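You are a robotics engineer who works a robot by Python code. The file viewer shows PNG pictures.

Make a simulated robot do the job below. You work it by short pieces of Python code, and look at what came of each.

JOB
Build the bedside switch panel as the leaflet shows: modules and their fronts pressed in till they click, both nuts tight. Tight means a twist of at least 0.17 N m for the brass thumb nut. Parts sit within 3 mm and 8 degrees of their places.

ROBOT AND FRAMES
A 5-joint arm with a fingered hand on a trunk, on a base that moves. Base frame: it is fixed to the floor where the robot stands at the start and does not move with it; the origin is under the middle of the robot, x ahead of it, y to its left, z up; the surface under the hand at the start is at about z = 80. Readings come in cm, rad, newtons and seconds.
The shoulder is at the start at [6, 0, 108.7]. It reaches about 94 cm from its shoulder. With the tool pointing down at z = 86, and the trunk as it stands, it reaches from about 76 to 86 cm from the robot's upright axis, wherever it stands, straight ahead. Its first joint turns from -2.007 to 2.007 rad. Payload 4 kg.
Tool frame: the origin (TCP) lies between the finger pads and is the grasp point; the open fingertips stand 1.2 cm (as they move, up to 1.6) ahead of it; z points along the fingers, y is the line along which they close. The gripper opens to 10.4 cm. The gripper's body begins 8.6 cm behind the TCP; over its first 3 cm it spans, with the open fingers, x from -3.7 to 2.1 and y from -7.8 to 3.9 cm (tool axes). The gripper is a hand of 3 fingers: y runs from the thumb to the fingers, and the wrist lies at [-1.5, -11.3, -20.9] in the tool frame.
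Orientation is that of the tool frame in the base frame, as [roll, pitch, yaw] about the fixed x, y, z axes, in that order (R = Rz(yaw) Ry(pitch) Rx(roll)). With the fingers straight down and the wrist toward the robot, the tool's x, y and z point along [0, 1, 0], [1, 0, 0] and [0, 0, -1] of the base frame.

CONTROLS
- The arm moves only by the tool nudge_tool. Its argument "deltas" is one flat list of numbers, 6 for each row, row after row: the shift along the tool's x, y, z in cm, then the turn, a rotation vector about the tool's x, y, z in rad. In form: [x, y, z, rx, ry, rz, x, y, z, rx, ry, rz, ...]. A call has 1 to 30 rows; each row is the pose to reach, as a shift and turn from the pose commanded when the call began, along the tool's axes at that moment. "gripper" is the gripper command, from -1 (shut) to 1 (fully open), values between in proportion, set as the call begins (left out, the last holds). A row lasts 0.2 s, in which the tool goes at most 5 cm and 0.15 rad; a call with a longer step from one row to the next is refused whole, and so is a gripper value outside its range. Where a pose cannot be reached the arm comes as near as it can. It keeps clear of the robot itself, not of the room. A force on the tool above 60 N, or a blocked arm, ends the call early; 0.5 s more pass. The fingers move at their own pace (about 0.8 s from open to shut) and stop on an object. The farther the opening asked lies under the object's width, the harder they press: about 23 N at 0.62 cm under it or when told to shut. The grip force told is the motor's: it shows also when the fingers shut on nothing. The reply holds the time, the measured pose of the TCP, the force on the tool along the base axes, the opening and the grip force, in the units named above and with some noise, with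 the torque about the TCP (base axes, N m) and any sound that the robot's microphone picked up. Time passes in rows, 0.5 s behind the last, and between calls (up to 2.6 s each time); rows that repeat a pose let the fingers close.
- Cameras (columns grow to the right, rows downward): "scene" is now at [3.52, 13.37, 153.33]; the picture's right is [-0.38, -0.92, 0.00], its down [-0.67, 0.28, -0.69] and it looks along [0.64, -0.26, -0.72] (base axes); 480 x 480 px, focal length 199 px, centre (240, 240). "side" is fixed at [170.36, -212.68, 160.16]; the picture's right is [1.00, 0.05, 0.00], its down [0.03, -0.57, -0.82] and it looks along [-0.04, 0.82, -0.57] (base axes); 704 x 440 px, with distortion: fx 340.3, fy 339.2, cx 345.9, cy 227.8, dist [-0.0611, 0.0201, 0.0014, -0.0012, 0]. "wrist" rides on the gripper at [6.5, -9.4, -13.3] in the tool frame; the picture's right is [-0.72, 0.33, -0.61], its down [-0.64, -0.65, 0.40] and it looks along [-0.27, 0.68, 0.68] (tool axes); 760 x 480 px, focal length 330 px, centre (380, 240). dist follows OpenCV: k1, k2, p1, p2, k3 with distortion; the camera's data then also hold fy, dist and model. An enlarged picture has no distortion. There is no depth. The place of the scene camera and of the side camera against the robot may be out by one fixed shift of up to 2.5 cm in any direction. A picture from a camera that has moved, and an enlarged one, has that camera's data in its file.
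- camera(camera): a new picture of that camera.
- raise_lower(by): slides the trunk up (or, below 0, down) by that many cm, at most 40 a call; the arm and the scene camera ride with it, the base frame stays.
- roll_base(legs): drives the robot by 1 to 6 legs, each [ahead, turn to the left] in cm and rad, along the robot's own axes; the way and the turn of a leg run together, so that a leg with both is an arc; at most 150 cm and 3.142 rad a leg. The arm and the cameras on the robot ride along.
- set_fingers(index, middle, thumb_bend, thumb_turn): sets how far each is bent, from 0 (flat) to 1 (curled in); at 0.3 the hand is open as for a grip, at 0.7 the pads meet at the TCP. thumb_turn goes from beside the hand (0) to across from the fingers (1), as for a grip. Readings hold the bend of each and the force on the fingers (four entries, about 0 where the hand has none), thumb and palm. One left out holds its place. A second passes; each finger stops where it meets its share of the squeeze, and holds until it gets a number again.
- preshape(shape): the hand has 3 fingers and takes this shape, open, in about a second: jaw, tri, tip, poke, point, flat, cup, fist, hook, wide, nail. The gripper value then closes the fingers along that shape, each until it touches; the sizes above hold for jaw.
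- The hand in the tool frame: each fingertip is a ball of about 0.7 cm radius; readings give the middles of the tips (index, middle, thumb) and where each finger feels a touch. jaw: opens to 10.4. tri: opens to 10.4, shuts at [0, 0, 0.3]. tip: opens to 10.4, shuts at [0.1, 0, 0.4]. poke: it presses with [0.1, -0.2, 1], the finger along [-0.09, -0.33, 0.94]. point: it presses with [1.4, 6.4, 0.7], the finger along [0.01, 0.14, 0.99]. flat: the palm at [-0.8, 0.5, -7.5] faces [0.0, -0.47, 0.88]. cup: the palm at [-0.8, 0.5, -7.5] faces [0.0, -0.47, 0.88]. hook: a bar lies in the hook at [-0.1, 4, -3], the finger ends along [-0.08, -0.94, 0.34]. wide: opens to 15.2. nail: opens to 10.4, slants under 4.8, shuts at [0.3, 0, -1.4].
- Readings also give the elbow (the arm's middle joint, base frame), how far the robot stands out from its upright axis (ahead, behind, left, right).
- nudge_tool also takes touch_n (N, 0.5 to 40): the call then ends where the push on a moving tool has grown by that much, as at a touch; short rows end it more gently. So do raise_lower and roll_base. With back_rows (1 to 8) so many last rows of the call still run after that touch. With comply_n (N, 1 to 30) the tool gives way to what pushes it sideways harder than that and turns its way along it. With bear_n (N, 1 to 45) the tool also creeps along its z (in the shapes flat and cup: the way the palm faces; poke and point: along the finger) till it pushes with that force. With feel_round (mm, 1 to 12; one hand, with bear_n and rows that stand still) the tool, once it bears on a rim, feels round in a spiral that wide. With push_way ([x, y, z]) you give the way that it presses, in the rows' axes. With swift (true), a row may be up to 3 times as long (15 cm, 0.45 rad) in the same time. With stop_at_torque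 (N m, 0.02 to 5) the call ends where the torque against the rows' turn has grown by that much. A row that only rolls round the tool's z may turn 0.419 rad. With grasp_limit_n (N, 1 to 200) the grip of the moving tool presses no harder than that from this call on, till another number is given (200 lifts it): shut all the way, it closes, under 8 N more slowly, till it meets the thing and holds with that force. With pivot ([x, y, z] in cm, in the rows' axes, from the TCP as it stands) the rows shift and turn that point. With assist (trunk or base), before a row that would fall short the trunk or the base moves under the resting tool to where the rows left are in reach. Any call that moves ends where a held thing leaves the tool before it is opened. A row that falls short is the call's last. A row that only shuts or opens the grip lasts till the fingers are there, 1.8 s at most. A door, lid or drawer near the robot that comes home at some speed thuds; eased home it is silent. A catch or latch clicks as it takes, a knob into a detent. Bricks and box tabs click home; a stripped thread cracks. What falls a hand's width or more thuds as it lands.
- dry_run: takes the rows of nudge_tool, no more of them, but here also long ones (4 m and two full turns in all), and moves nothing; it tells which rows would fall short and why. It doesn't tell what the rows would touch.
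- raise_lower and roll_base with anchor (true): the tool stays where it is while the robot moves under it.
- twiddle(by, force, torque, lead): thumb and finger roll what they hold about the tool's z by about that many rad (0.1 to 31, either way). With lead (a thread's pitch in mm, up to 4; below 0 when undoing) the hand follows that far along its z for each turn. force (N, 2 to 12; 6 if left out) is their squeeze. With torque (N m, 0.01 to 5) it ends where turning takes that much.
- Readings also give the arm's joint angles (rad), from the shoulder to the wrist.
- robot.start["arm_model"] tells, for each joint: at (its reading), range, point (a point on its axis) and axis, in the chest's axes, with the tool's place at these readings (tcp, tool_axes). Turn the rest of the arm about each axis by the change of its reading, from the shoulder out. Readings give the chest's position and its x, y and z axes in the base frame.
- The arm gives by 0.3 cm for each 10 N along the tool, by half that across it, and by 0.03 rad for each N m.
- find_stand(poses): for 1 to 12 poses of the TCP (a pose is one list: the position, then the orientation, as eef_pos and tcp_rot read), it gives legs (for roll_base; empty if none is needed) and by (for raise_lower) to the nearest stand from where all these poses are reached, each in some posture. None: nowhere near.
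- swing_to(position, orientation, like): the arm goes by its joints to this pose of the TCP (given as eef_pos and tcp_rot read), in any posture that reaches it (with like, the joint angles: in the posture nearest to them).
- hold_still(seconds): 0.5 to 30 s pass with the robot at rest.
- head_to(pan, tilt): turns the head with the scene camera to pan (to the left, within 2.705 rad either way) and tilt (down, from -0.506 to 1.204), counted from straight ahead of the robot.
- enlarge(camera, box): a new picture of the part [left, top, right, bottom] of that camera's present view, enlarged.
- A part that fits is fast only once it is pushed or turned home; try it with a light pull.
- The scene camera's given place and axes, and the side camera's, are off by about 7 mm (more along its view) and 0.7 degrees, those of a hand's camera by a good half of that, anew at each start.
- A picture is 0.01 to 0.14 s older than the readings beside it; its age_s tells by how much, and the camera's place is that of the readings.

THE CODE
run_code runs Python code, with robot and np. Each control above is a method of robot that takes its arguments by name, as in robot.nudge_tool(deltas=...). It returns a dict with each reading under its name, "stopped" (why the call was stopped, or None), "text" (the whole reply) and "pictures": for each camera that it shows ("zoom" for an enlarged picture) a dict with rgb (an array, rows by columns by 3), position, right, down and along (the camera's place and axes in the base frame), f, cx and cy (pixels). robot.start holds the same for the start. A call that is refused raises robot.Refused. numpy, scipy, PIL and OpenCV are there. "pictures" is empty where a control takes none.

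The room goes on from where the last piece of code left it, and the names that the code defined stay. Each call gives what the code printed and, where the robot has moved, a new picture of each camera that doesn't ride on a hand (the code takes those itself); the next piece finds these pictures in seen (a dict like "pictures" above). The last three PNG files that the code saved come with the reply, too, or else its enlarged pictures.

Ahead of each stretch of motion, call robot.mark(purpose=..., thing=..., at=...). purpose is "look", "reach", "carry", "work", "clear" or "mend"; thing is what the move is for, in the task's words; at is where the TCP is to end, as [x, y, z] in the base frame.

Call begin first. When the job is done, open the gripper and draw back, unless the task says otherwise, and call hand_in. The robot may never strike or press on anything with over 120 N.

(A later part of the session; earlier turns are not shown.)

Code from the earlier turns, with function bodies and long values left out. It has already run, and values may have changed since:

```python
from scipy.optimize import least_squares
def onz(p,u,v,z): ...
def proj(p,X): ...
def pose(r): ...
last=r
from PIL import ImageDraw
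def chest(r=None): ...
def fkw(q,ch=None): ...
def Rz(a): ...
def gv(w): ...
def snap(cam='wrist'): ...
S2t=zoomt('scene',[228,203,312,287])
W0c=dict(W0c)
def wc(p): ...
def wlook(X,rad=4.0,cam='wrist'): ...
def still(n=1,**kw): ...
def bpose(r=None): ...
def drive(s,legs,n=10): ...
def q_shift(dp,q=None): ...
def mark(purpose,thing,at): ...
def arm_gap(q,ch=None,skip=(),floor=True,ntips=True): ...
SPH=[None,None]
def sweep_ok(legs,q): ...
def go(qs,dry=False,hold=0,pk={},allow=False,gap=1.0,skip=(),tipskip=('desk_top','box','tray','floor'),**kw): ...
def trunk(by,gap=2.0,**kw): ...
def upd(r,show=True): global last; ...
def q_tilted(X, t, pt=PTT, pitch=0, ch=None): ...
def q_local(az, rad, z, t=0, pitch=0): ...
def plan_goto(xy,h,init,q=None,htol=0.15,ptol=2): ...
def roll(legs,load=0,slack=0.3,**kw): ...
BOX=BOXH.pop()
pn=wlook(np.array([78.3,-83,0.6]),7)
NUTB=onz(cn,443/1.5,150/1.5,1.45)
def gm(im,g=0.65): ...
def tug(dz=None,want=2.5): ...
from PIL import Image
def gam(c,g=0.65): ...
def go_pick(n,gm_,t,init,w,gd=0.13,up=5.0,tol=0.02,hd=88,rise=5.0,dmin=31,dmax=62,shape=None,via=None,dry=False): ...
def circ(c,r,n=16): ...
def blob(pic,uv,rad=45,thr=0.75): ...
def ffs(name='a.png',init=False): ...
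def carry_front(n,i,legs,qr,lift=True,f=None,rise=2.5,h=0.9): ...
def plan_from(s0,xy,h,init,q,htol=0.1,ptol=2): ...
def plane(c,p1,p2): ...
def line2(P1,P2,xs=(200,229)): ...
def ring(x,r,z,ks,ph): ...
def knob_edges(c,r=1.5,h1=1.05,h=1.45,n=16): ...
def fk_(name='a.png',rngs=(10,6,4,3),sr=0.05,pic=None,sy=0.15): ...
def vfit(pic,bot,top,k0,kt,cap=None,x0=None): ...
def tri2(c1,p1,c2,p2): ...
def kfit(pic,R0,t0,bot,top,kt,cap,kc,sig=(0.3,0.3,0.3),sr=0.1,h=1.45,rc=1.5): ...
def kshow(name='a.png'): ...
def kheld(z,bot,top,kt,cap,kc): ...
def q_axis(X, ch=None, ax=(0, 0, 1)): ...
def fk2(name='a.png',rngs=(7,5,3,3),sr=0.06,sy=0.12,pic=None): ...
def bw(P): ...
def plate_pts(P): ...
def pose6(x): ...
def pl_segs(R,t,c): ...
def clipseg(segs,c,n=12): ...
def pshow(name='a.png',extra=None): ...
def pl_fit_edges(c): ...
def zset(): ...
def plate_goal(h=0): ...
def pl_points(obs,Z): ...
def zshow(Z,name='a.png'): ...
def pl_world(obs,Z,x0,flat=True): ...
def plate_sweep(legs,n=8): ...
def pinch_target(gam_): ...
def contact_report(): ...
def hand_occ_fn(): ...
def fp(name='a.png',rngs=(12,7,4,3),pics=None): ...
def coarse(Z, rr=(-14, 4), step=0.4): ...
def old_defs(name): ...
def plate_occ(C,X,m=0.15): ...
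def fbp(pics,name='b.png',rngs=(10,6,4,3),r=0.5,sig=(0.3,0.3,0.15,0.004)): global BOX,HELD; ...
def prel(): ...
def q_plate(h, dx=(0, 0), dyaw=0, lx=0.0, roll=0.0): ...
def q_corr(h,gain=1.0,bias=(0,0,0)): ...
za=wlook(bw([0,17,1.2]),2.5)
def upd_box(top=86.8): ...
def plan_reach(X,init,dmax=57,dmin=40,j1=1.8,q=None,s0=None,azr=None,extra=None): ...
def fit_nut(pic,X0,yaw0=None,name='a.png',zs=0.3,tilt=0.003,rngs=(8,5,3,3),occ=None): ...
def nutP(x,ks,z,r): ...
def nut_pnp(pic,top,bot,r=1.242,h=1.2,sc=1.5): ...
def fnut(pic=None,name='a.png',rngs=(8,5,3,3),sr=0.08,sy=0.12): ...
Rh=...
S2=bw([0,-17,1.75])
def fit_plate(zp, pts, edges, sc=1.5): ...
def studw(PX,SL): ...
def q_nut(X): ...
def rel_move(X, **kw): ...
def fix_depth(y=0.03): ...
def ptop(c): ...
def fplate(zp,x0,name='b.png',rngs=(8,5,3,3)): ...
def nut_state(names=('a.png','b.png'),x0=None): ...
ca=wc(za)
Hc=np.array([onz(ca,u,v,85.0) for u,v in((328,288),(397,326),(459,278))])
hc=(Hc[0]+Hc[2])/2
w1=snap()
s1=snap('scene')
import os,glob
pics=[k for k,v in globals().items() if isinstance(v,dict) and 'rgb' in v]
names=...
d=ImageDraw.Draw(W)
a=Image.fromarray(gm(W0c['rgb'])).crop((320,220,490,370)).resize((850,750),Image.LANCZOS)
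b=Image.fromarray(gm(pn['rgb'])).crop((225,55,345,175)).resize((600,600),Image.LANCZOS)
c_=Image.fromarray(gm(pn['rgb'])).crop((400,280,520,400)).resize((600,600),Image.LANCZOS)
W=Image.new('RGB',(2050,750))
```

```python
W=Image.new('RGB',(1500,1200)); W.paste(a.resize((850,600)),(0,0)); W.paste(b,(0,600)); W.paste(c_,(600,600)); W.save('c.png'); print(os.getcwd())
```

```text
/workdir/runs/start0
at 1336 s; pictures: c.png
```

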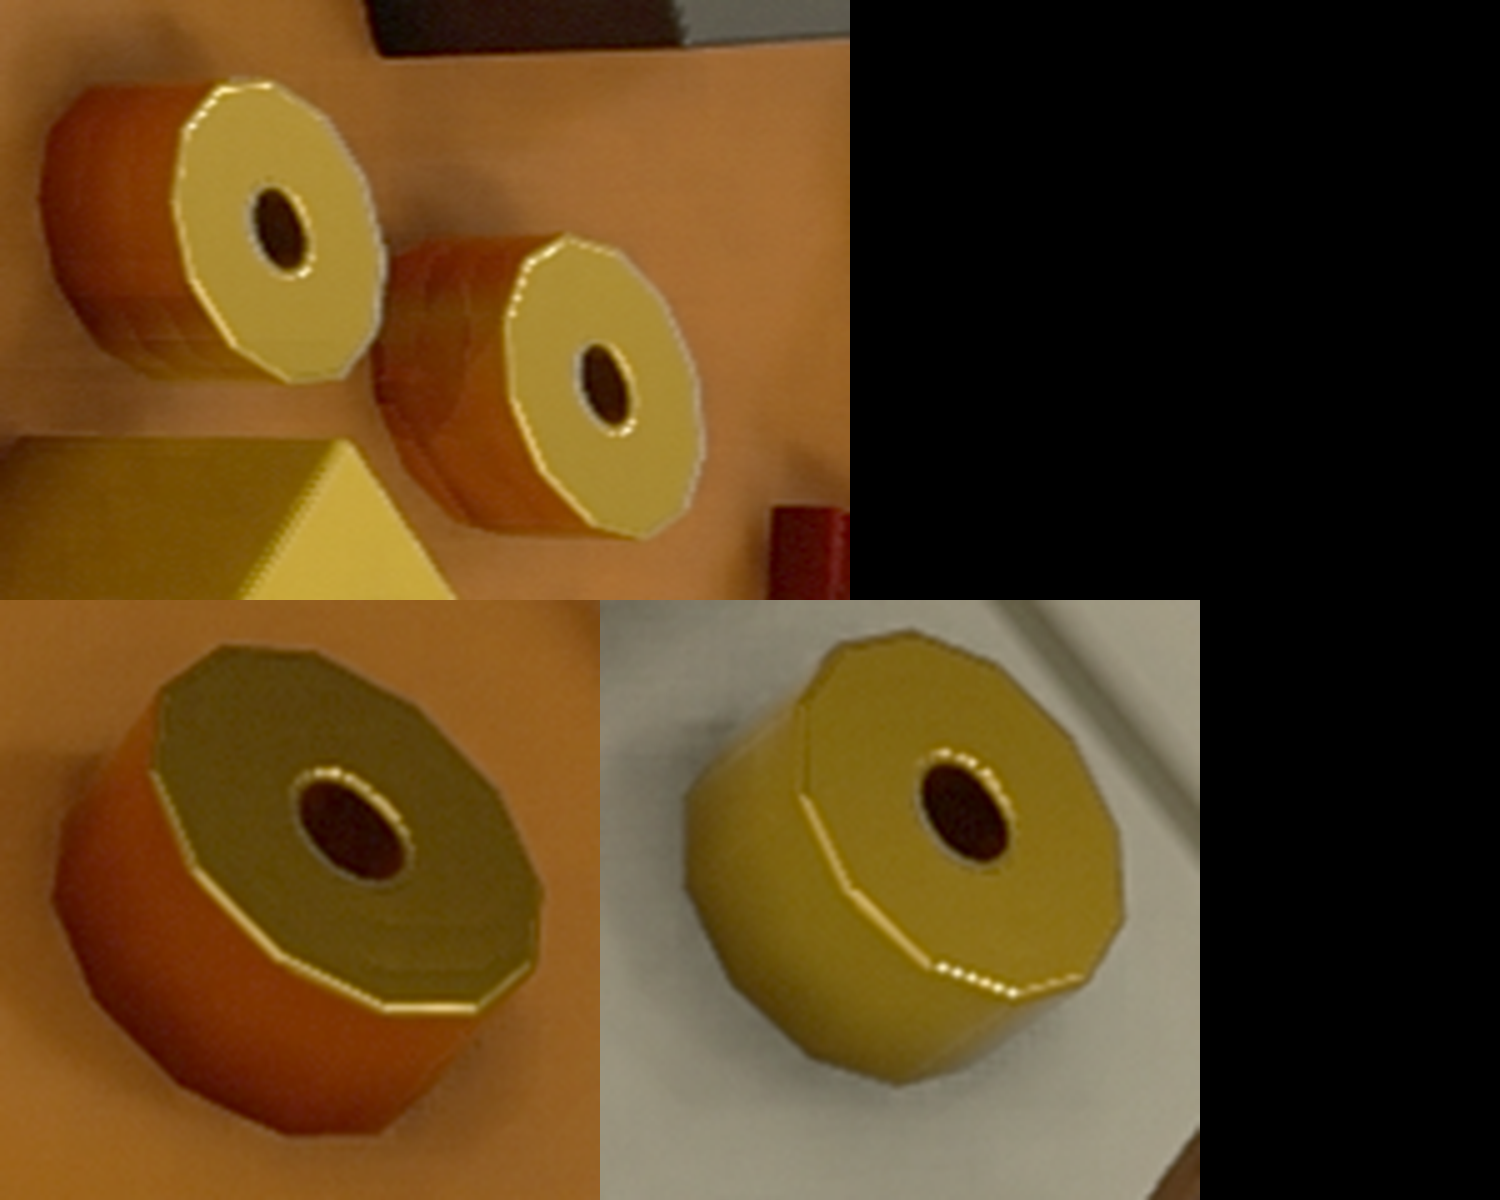

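```python
p,R=pose(last)
mark('mend','brass thumb nut',p+[0,0,0.5])
HELD=dict(n='nutA',R=Rh.copy(),t=np.array([0.03,0.03,1.15])); 
r=go([q_shift([0,0,1.15])],pk=dict(vmax=0.5,vend=0.1,acc=0.15),gap=-9,skip=('box',))
p,R=pose(last); pic=wlook(p+R@[0,0,0.6],2.6); Image.fromarray(gm(pic['rgb'])).resize((1140,720),Image.LANCZOS).save('c.png')
Rr,tt=nut_state()
```

```text
t1337 p[53.96, 24.6, 87.57] F[0.0, -0.2, 0.3] w1.81 g8 touch: [[-0.03, 1.32, 0.35], None, [-0.12, -1.07, 0.28]]
held origin [0.077 0.025 1.075] centre [0.091 0.023 0.276] axis [ 0.017 -0.003 -1.   ] change [ 0.05  0.01 -0.07] [0.2 1.  0.8] 117 0.98 [0.007 0.011 0.016 0.003 0.005 0.01 ]
origin [0.072 0.032 1.086]
plate at stud [53.857 24.606 84.867] yaw -4.73 [-0.04 -0.01] 128 0.99 [0.023 0.003 0.047 0.001 0.004 0.004]
nut in plate frame [ 0.1   17.083  1.617]
at 1337 s; pictures: scene, side, c.png, a.png, b.png
```

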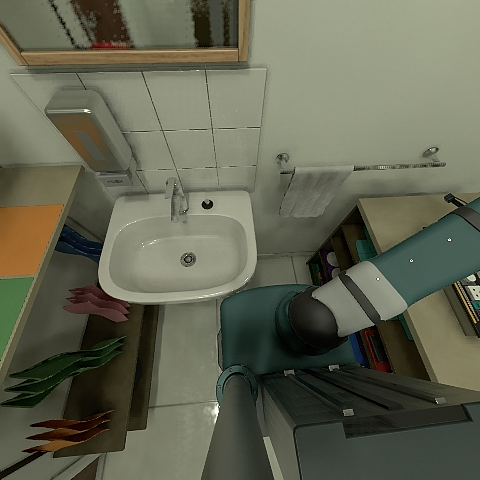

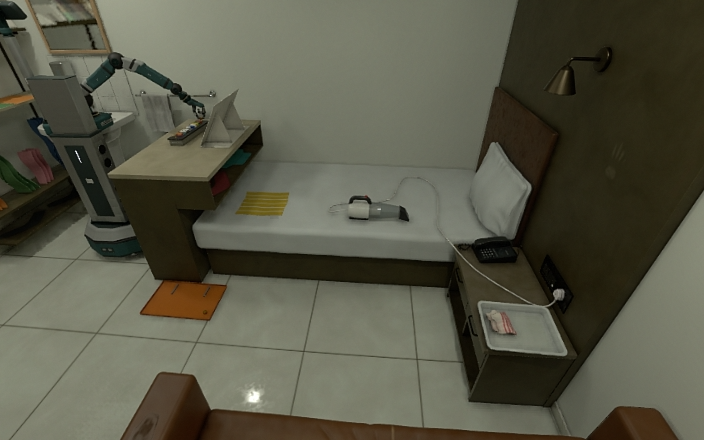

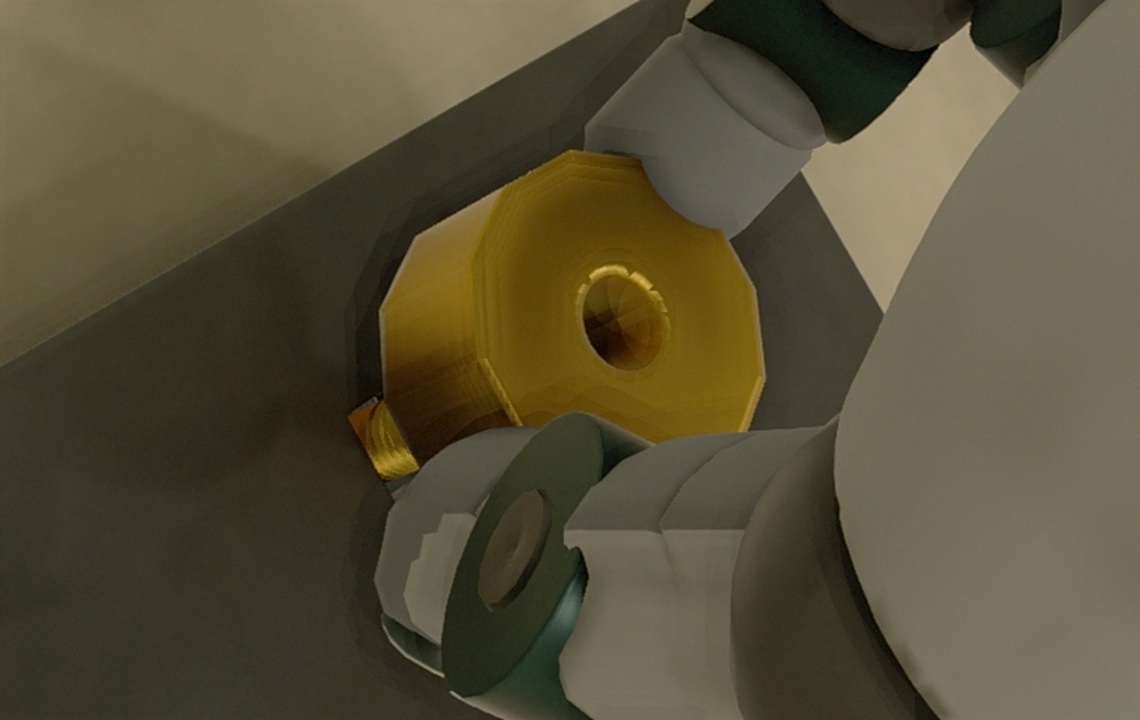

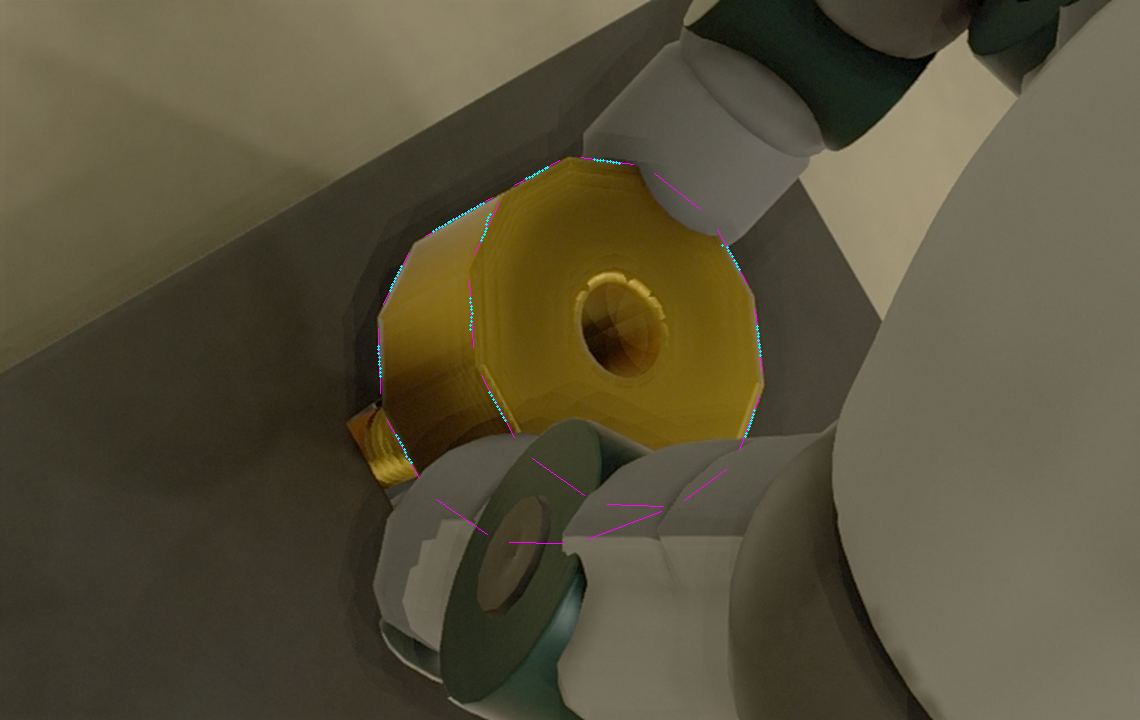

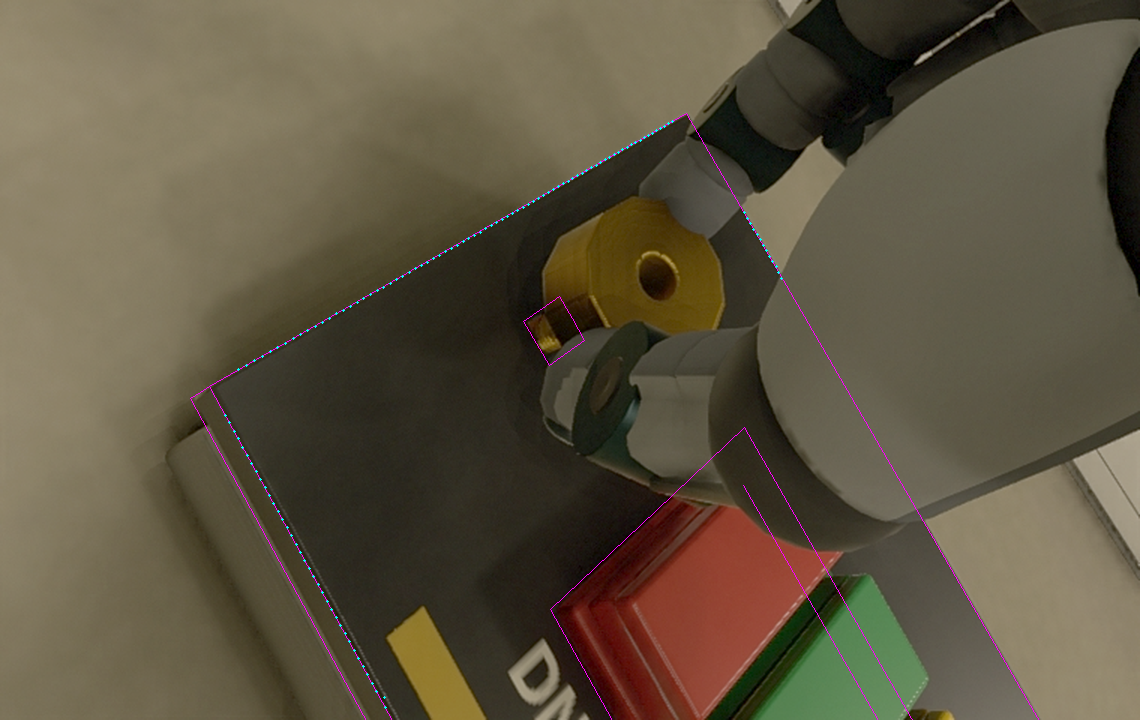

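```python
def show(r): print('\n'.join(l for l in r['text'].split('\n') if l.split(':')[0] not in('joint angles','elbow','trunk travel left (down, up)','robot x, y, heading','stands out','chest position','chest axes','head pan, tilt','tcp_rot','shape','bend','clock','eef_pos','width','grasp_force')))
r=go([q_shift([-0.02,-0.04,-0.5]),q_shift([-0.02,-0.04,-0.97])],pk=dict(vmax=0.14,vend=0.05,acc=0.07,blend=0.1),gap=-9,skip=('box',),touch_n=1.8)
Rr,tt=nut_state()
r=upd(robot.twiddle(by=0.65,force=6,lead=1.0)); show(r)
p,R=pose(last); pic=wlook(p+R@[0,0,0.6],2.6); Image.fromarray(gm(pic['rgb'])).resize((1140,720),Image.LANCZOS).save('c.png')
```

```text
t1340 p[54.04, 24.29, 86.72] F[0.6, -0.4, 0.2] w1.81 g8 touch: [[0.06, 1.38, 0.35], None, [-0.18, -1.12, 0.25]]
held origin [0.072 0.018 1.077] centre [0.091 0.023 0.277] axis [ 0.023  0.006 -1.   ] change [ 0.01 -0.01 -0.01] [ 0.1  0.6 -0.3] 120 0.99 [0.007 0.011 0.016 0.003 0.006 0.011]
origin [0.068 0.025 1.087]
plate at stud [53.876 24.357 84.507] yaw -4.71 [-0.06  0.03] 115 0.99 [0.028 0.003 0.063 0.001 0.004 0.004]
nut in plate frame [ 0.157 17.019  1.126]
t1354 p[54.04, 24.46, 86.91] F[0.2, 0.2, 0.3] w2.55 g0 stopped: it turns too hard, or the strokes slip, at about 0.03 N m
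contact_force: [0.2, 0.2, 0.3]
moment: [-0.03, -0.04, -0.01]
finger forces: [0.0, 0.0, 0.0, 0.0, 0.1, 0.1]
fingertips: [[0.61, 1.97, 0.38], [-0.82, -0.32, -5.16], [-0.68, -1.87, 0.33]]
stops so far: 2
fingers rolled: 0.576
strokes: 7
stopped: it turns too hard, or the strokes slip, at about 0.03 N m
at 1354 s; pictures: scene, side, a.png, b.png, c.png
```

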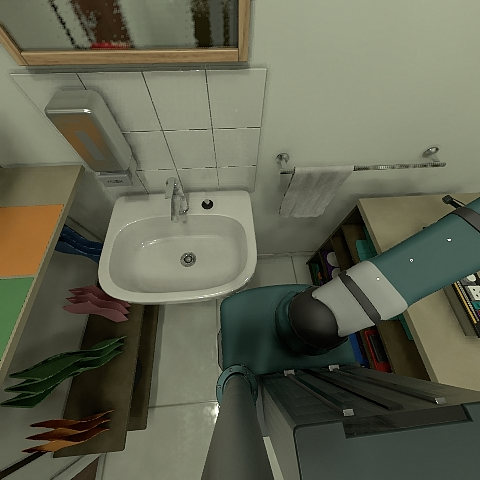

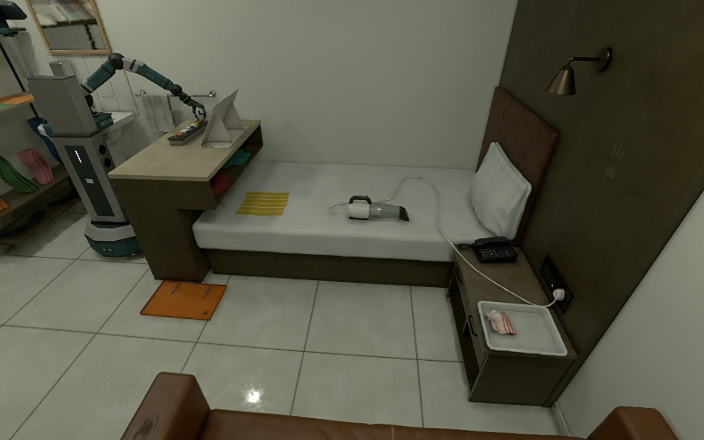

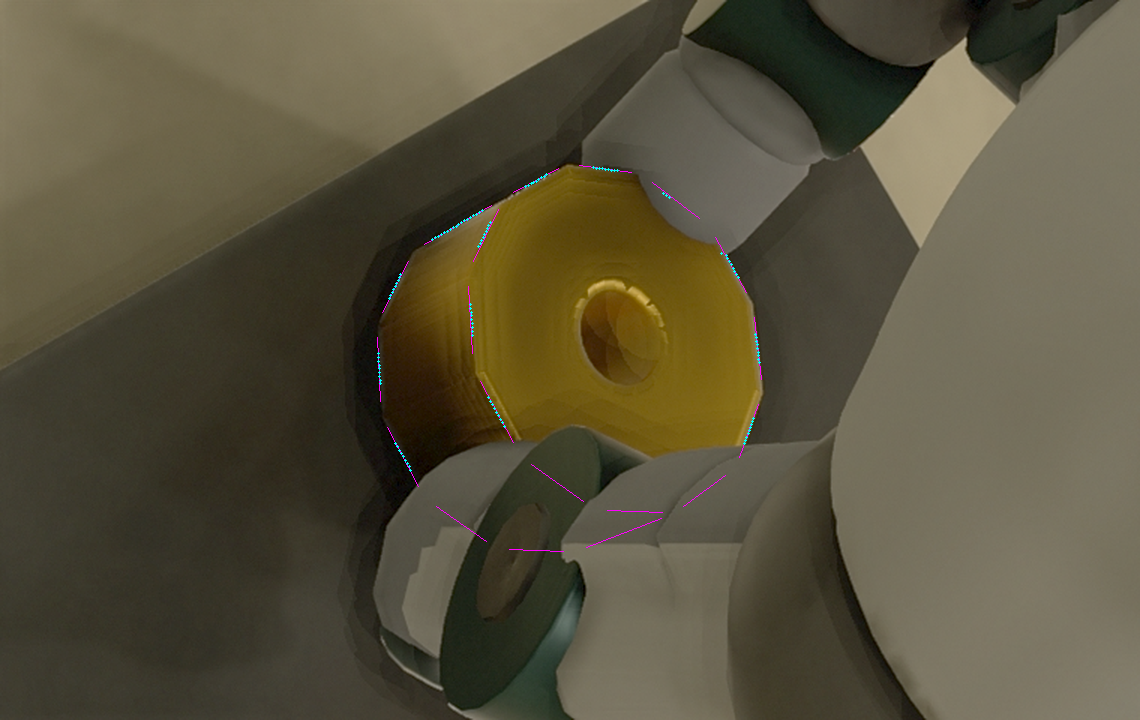

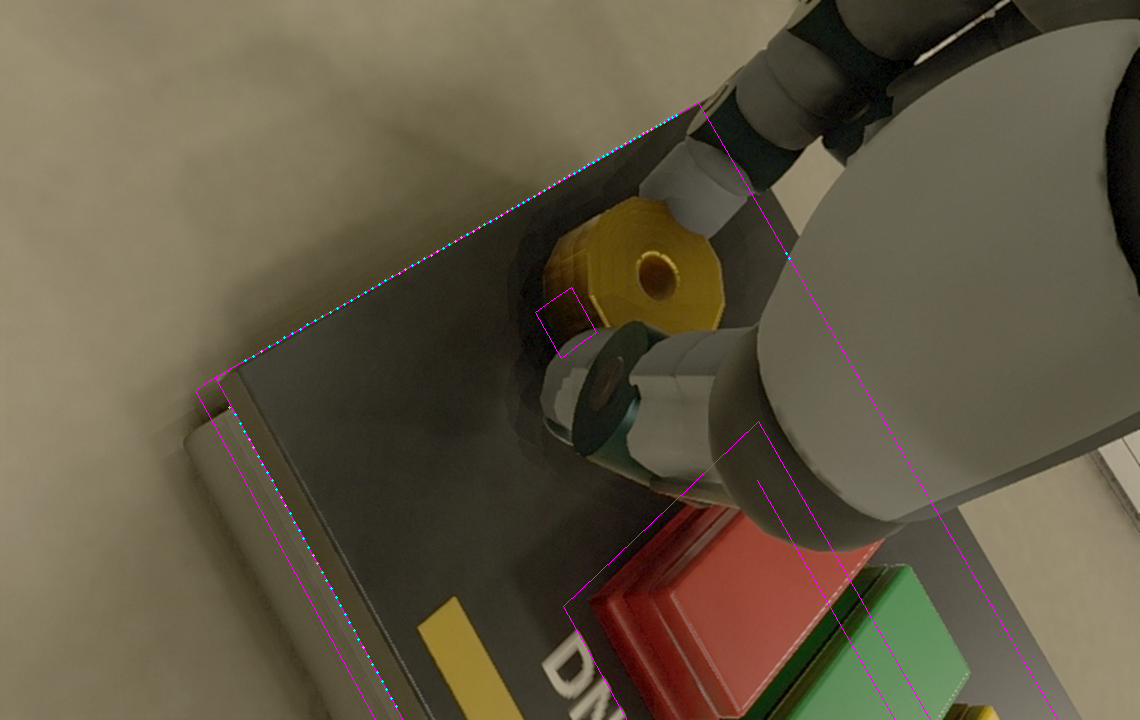

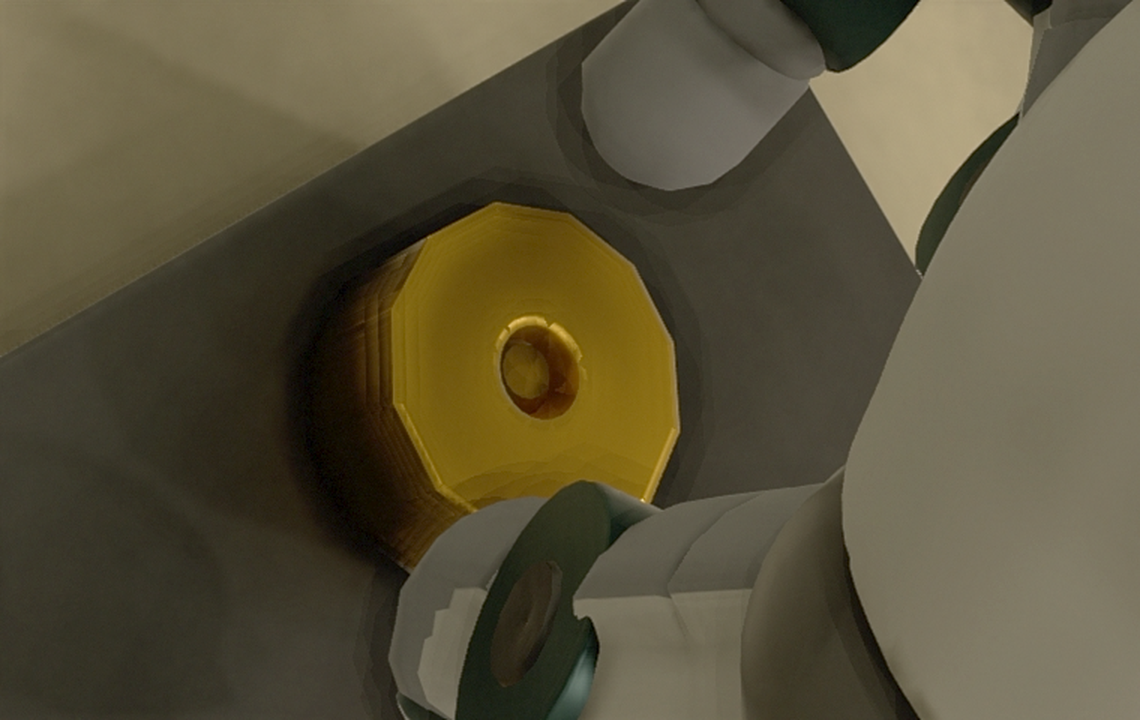

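```python
HELD=None; LOADS=np.zeros((0,4)); SPH[1]=None
p,R=pose(last); mark('clear','brass thumb nut',p+[0,0,5.5])
qe=q_shift([0,0,5.5]); pe=fkw(qe)[0]
r=go([qe],gripper=gv(4.0),pk=dict(vmax=2.5,vend=0.9,acc=0.6),gap=-9,skip=('box',)); assert np.linalg.norm(pose(r)[0]-pe)<1
picN1=wlook(bw([0,17,1.4]),3.0); Image.fromarray(gm(picN1['rgb'])).save('a.png')
LB=[plan_reach(NUTB,i) for i in ([[-76,0.26],[-45,0.9],[-15,-0.2]],[[-80,0.3],[-70,1.0]],[[-90,0.4],[-33,0.7],[-15,-0.23]])]
```

```text
t1356 p[53.91, 24.27, 92.51] F[0.8, -0.6, 0.6] w3.74 g0
legs [[-80.75, 0.2975], [-39.99, 0.964], [-15.51, -0.2367]] cost 146 viol -0.000 end [  43.2 -121.9] 148 d 57.0 az 45.1 j1 103.1
legs [[-36.09, -0.0219], [-123.52, 1.431]] cost 166 viol -0.000 end [  62.1 -131.9] 170 d 57.0 az 67.1 j1 103.1
legs [[-80.75, 0.2975], [-39.99, 0.964], [-15.5, -0.2367]] cost 146 viol -0.000 end [  43.2 -121.9] 148 d 57.0 az 45.1 j1 103.1
at 1356 s; pictures: scene, side, a.png
```

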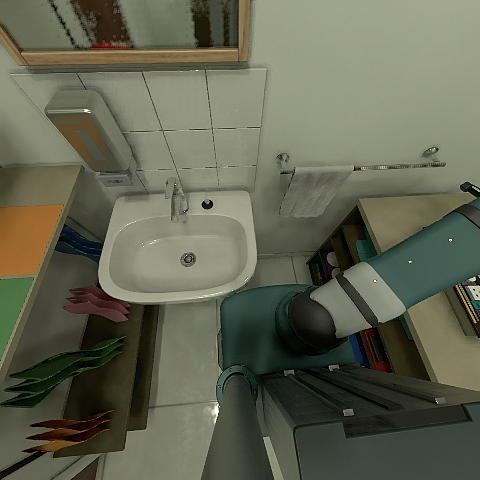

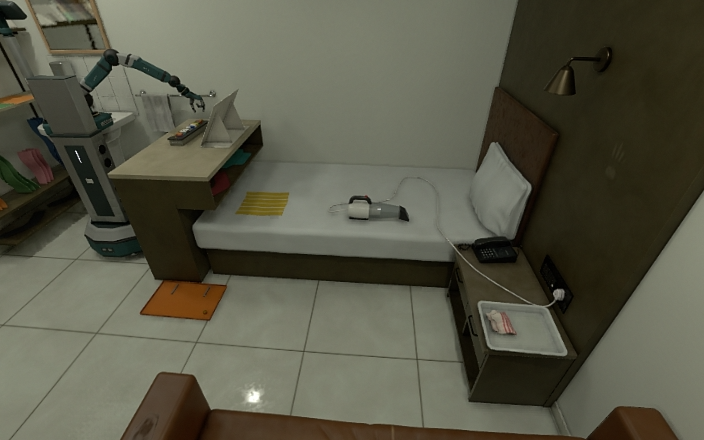

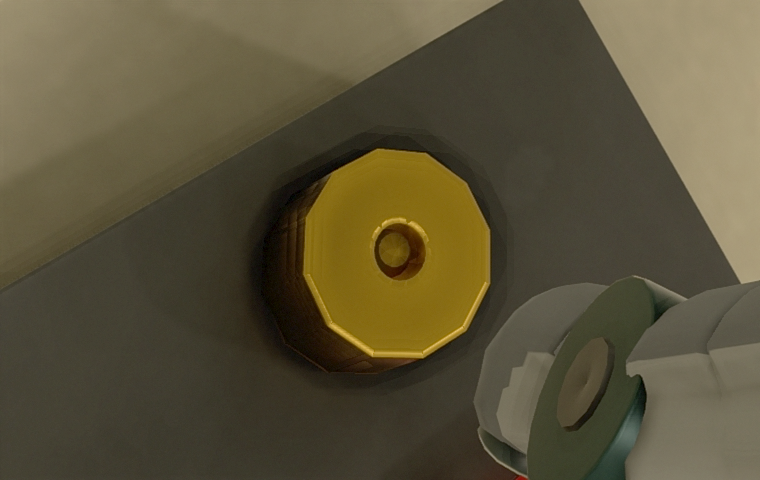

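```python
mark('reach','second brass thumb nut',[78.3,-78.3,1.6])
L=LB[0]; roll(L[:1])
L2=plan_reach(NUTB,L[1:]); assert L2
roll(L2)
pc,Rc=chest(); ch2=(pc+[0,0,-40],Rc)
qr=q_tilted(np.r_[NUTB[:2],8.0],0,ch=ch2); p=pose(last)[0]; print(qr,fkw(qr)[0],p)
qv=q_tilted(np.array([(p[0]+78)/2+3,-74,88.]),0.0)
r=go([qv,qr],pk=dict(blend=12),gripper=gv(3.7),tipskip=())
r=trunk(-40); print(r['fingertips'])
pic=wlook(np.r_[NUTB[:2],1.0],3.0); Image.fromarray(gm(pic['rgb'])).save('a.png')
```

```text
t1360 p[52.95, -37.9, 92.42] F[0.5, -0.7, 0.0] w3.74 g0
base [  2.4  -87.13] 106.5 planned [  2.37 -87.72] 106.5 read [2.67, -86.85, 1.862]
legs [[-42.82, 0.9683], [-14.09, -0.2232]] cost 66 viol -0.000 end [  43.9 -122.4] 149 d 57.0 az 46.0 j1 103.1
t1364 p[48.37, -52.41, 92.53] F[0.2, 0.3, 0.0] w3.74 g0
base [  44.18 -122.85] 148.8 planned [  43.92 -122.45] 149.2 read [44.12, -122.8, 2.597]
[ 1.814  1.589  1.318 -0.411 -0.   ] [ 78.435 -78.375  48.36 ] [ 48.37 -52.41  92.53]
t1369 p[78.44, -78.37, 48.22] F[0.2, 0.4, 0.2] w3.69 g0
t1375 p[78.38, -78.51, 8.34] F[-0.2, 0.8, 0.4] w3.69 g0
[[0.1, 2.6, 0.44], [-0.75, -0.48, -4.67], [0.02, -2.67, 0.3]]
at 1375 s; pictures: scene, side, a.png
```

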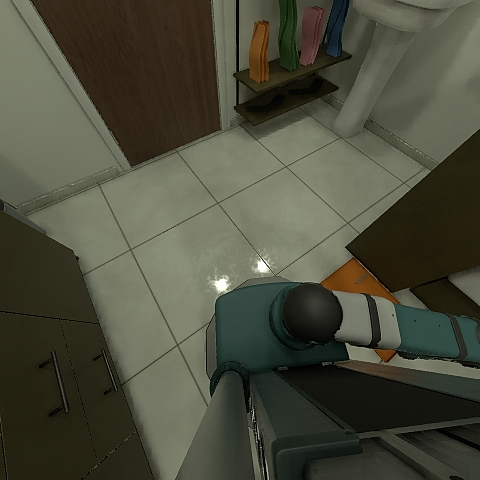

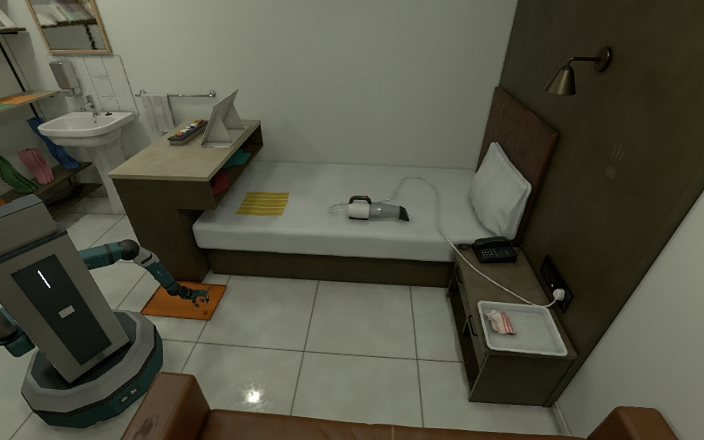

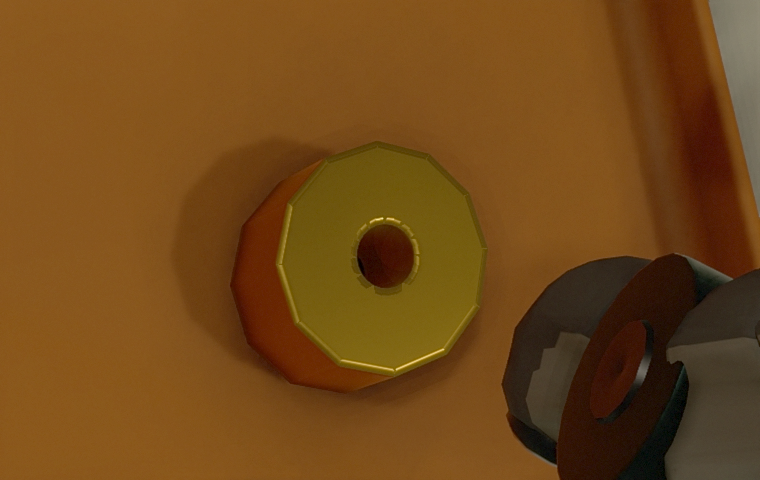

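```python
picB0=pic
c=wc(pic); V=np.array([(377,141),(430,153),(470,193),(488,250),(479,307),(446,355),(396,376),(339,366),(296,324),(277,264),(287,203),(325,160)],float); Bt=np.array([(241,228),(231,286),(247,343),(287,383),(343,393)],float)
P=np.array([onz(c,u,v,1.6) for u,v in V]); ce=P.mean(0); a0=np.arctan2(P[0,1]-ce[1],P[0,0]-ce[0])
f=lambda x:np.r_[(proj(c,nutP(x,range(12),1.2,1.242))-V).ravel(),(proj(c,nutP(x,[10,9,8,7,6],0,1.242))-Bt).ravel()]
s=least_squares(f,np.r_[ce[:2],0.4,a0]); print(s.x.round(3),np.abs(s.fun).mean()); tB=s.x[:3].copy(); yB=s.x[3]
PTN2=np.array([0.04,0.0,0.39])
qb=q_tilted(np.r_[tB[:2],max(tB[2],0.3)+0.92],0,pt=PTN2); qa=q_shift([0,0,2.0],qb); pb,Rb=fkw(qb)
r=go([qa,qb],pk=dict(vmax=1.6,vend=0.1,acc=0.3,blend=0.8),touch_n=2.0,gap=0.5); print(pose(r)[0]-pb,r['fingertips'])
p,R=pose(last); pic2=wlook(p+R@[0,0,0.6],2.6); Image.fromarray(gm(pic2['rgb'])).resize((1140,720),Image.LANCZOS).save('a.png')
```

```text
[ 78.058 -78.653   0.486   1.426] 0.796505401933391
t1378 p[78.17, -78.49, 1.69] F[0.4, 0.2, 0.4] w3.69 g0
[ 0.084  0.191 -0.106] [[0.1, 2.6, 0.44], [-0.75, -0.48, -4.67], [0.02, -2.67, 0.3]]
at 1378 s; pictures: scene, side, a.png
```

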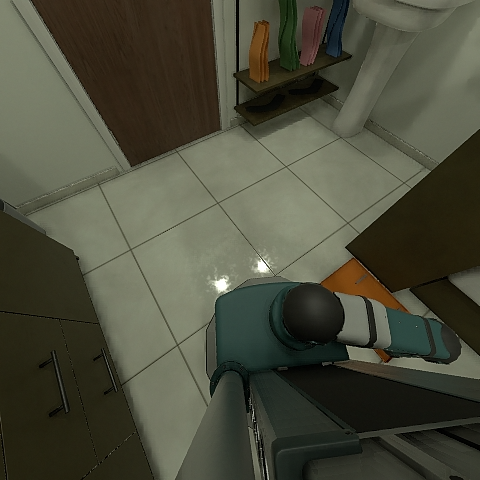

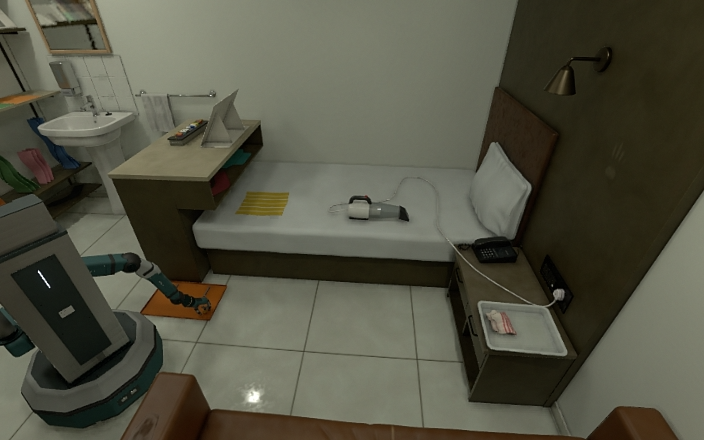

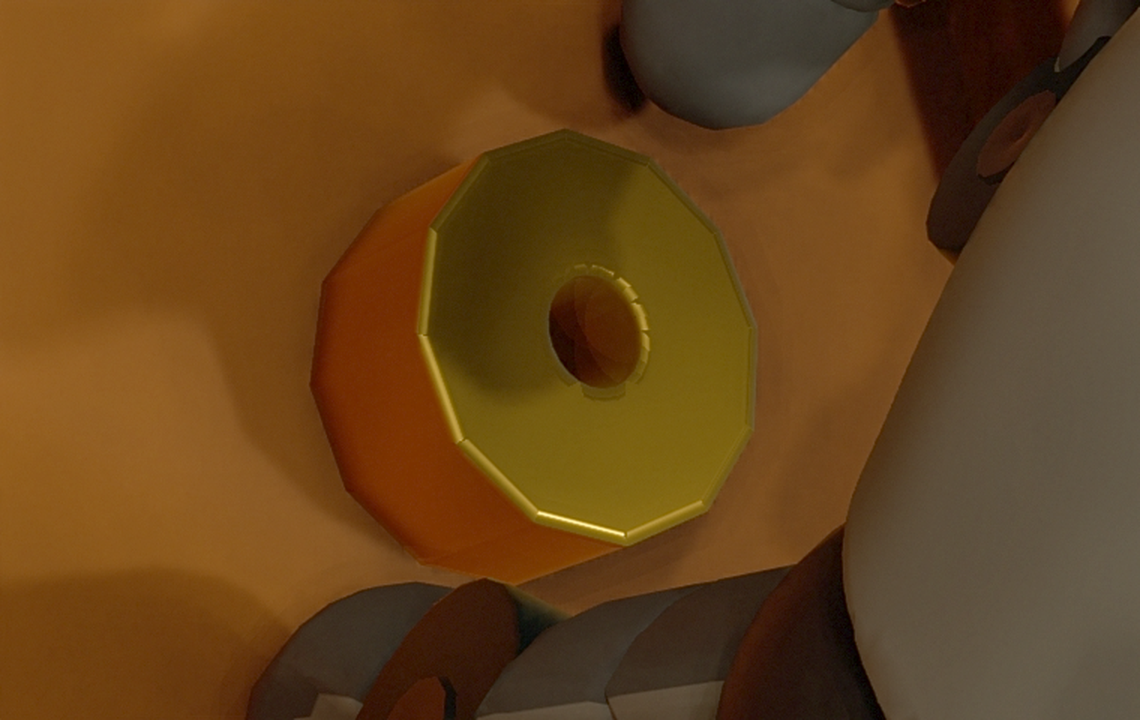

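```python
top=dict(enumerate([(565,128),(650,156),(718,229),(757,326),(754,428),(709,511),(626,547),(533,521),(456,444),(418,334),(428,228),(483,153)]))
Rh,th=nut_pnp(pic2,top,{10:(322,283),9:(310,383),8:(345,488),7:(420,564)})
p,R=pose(last); off=np.array([th[0]-0.04,th[1]-0.0,0]); print(off)
if abs(off[0])>0.13 or abs(off[1])>0.25: r=go([q_shift(R@off)],pk=dict(vmax=0.3,vend=0.1,acc=0.1),gap=0.5)
r=still(3,gripper=-1,grasp_limit_n=7); print(r['fingertips'],r['finger forces'])
if r['grasp_force']<3: r=still(2,gripper=-1); print(r['fingertips'],r['finger forces'])
assert 1.5<r['width']<2.5
mark('carry','second brass thumb nut',bw([0,-17,2.6]))
r=go([q_shift([0,0,4])],pk=dict(vmax=1.6,vend=0.8,acc=0.4),gap=0.5); print(r['fingertips'],r['finger forces'])
p,R=pose(r); pic3=wlook(p+R@[0,0,0.6],2.6); Image.fromarray(gm(pic3['rgb'])).resize((1140,720),Image.LANCZOS).save('b.png')
HELD=dict(n='nutB',R=Rh,t=np.array([0.05,0.02,1.15])); fnut(pic3,rngs=(14,8,5,3,3));
```

```text
res 0.53 origin [ 0.04  -0.004  1.363] centre [ 0.041 -0.01   0.563] axis [ 0.001 -0.007 -1.   ]
[ 0.    -0.004  0.   ]
t1380 p[78.18, -78.49, 1.68] F[0.09, 0.06, -0.03] w1.76 g7 touch: [[0.16, 1.28, 0.41], None, [-0.1, -1.17, 0.29]]
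[[-0.05, 1.58, 0.39], [-0.77, -0.28, -5.6], [-0.01, -1.77, 0.29]] [6.1, 0.1, 0.0, 0.0, 6.2, 0.0]
t1382 p[78.17, -78.59, 5.72] F[-0.1, 0.1, -0.2] w1.75 g7 touch: [[0.13, 1.22, 0.36], None, [-0.08, -1.17, 0.32]]
[[-0.09, 1.64, 0.39], [-0.83, -0.2, -5.8], [-0.01, -1.77, 0.29]] [6.1, 0.1, 0.0, 0.0, 6.1, 0.0]
held origin [ 0.093 -0.139  1.146] centre [ 0.07  -0.118  0.347] axis [-0.029  0.026 -0.999] change [ 0.02 -0.13 -0.  ] [2.6 0.3 9.7] 126 0.93 [0.01  0.018 0.024 0.003 0.004 0.015]
at 1382 s; pictures: scene, side, b.png, a.png
```

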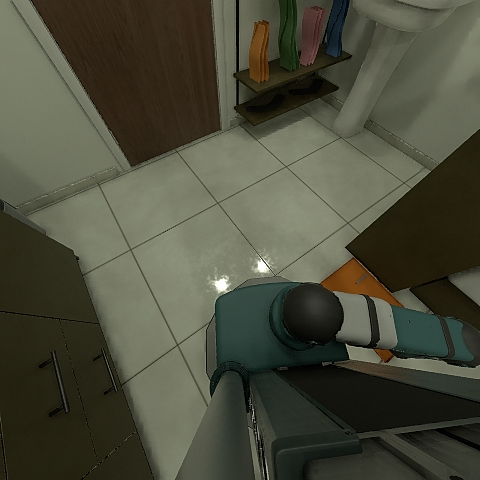

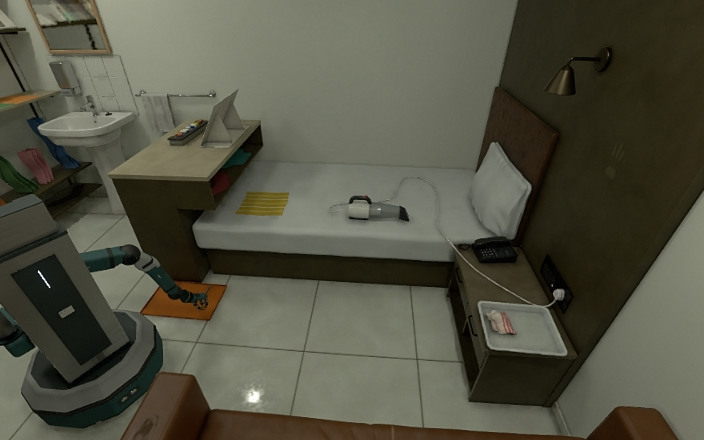

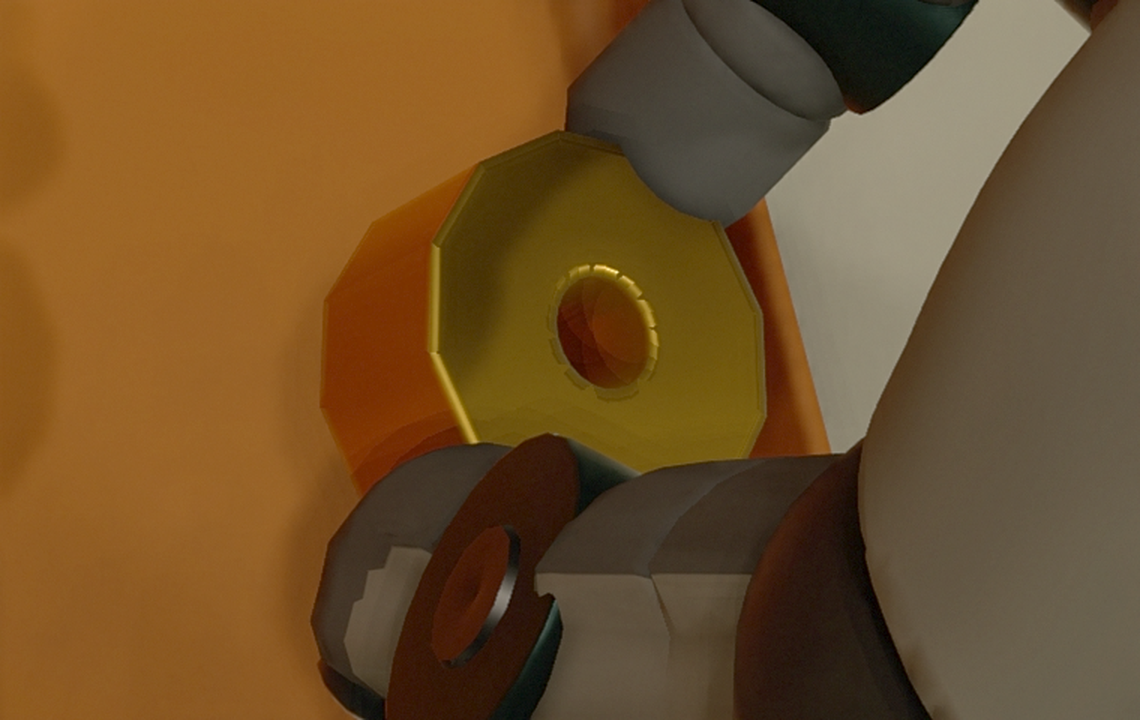

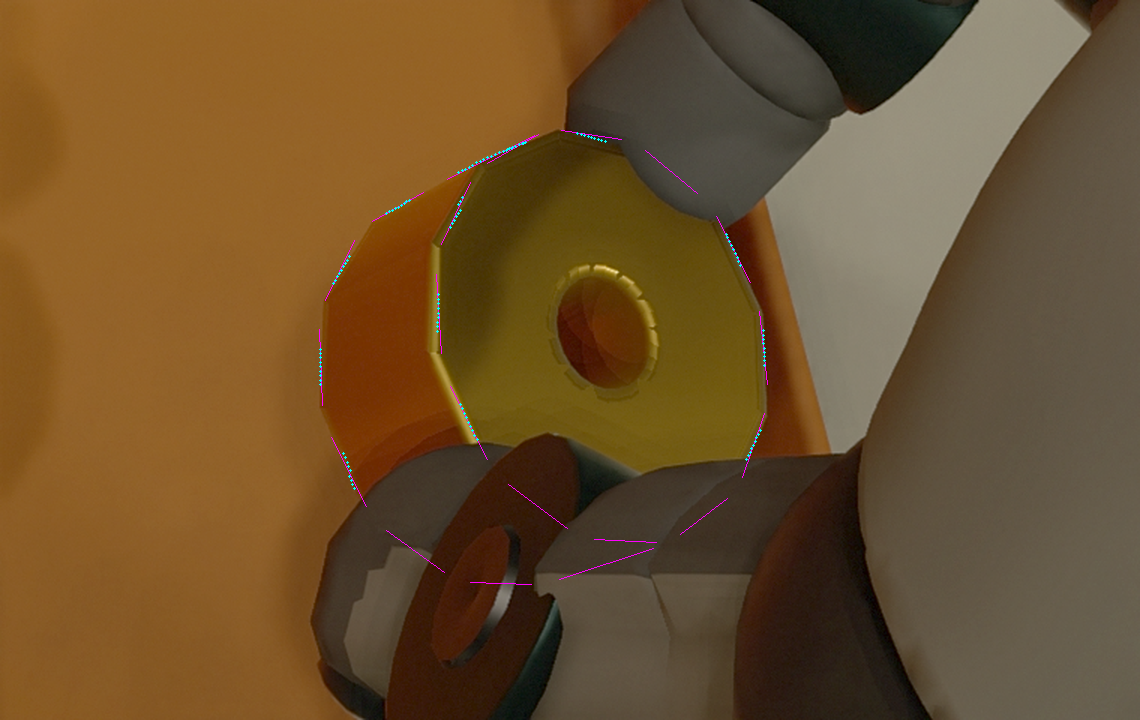

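```python
fix_depth(-0.03); LOADS=np.array([[0.07,0,0.6,1.3]]); SPH[1]=None; HB=dict(HELD)
r=trunk(40); assert 1.5<r['width']<2.0
q=q_local(-1.45,60,91.5)
L=plan_goto(np.array([-8.5,-7]),1.45,[[14,0.23],[42,-0.95],[82,-0.4]],q=q,htol=0.06); assert L
e=drive(bpose(),L)[-1]; ch=(np.r_[e[:2],107.3],Rz(e[2])); qr=q_tilted(S2+[0,0,4.3],0,pt=HELD['t'],ch=ch); print(qr,sweep_ok(L,qr))
pe=fkw(qr)[0]; print(pe,arm_gap(qr))
qv=q_tilted(np.array([(pe[0]+78)/2+2,min(-72,pe[1]-3),pe[2]-6]),0)
go([qv,qr],pk=dict(blend=12,vmax=3.4,acc=0.9),tipskip=(),dry=True)
```

```text
origin [ 0.032 -0.051  1.275]
t1387 p[78.21, -78.5, 45.66] F[-0.2, -0.1, 0.5] w1.91 g6 touch: [[0.04, 1.2, 0.45], None, [0.01, -1.18, 0.34]]
legs [[17.41, 0.185], [39.59, -0.8914], [79.8, -0.3812]] viol -0.000 end [-8.4 -9. ] 87
[1.644 0.532 1.816 0.148 0.   ] True
[ 72.209 -70.156  91.421] (17.8, 'desk_top', 'index')
18 (15.6, 'desk_shelf', 'knI') every row is in reach
at 1387 s; pictures: scene, side
```

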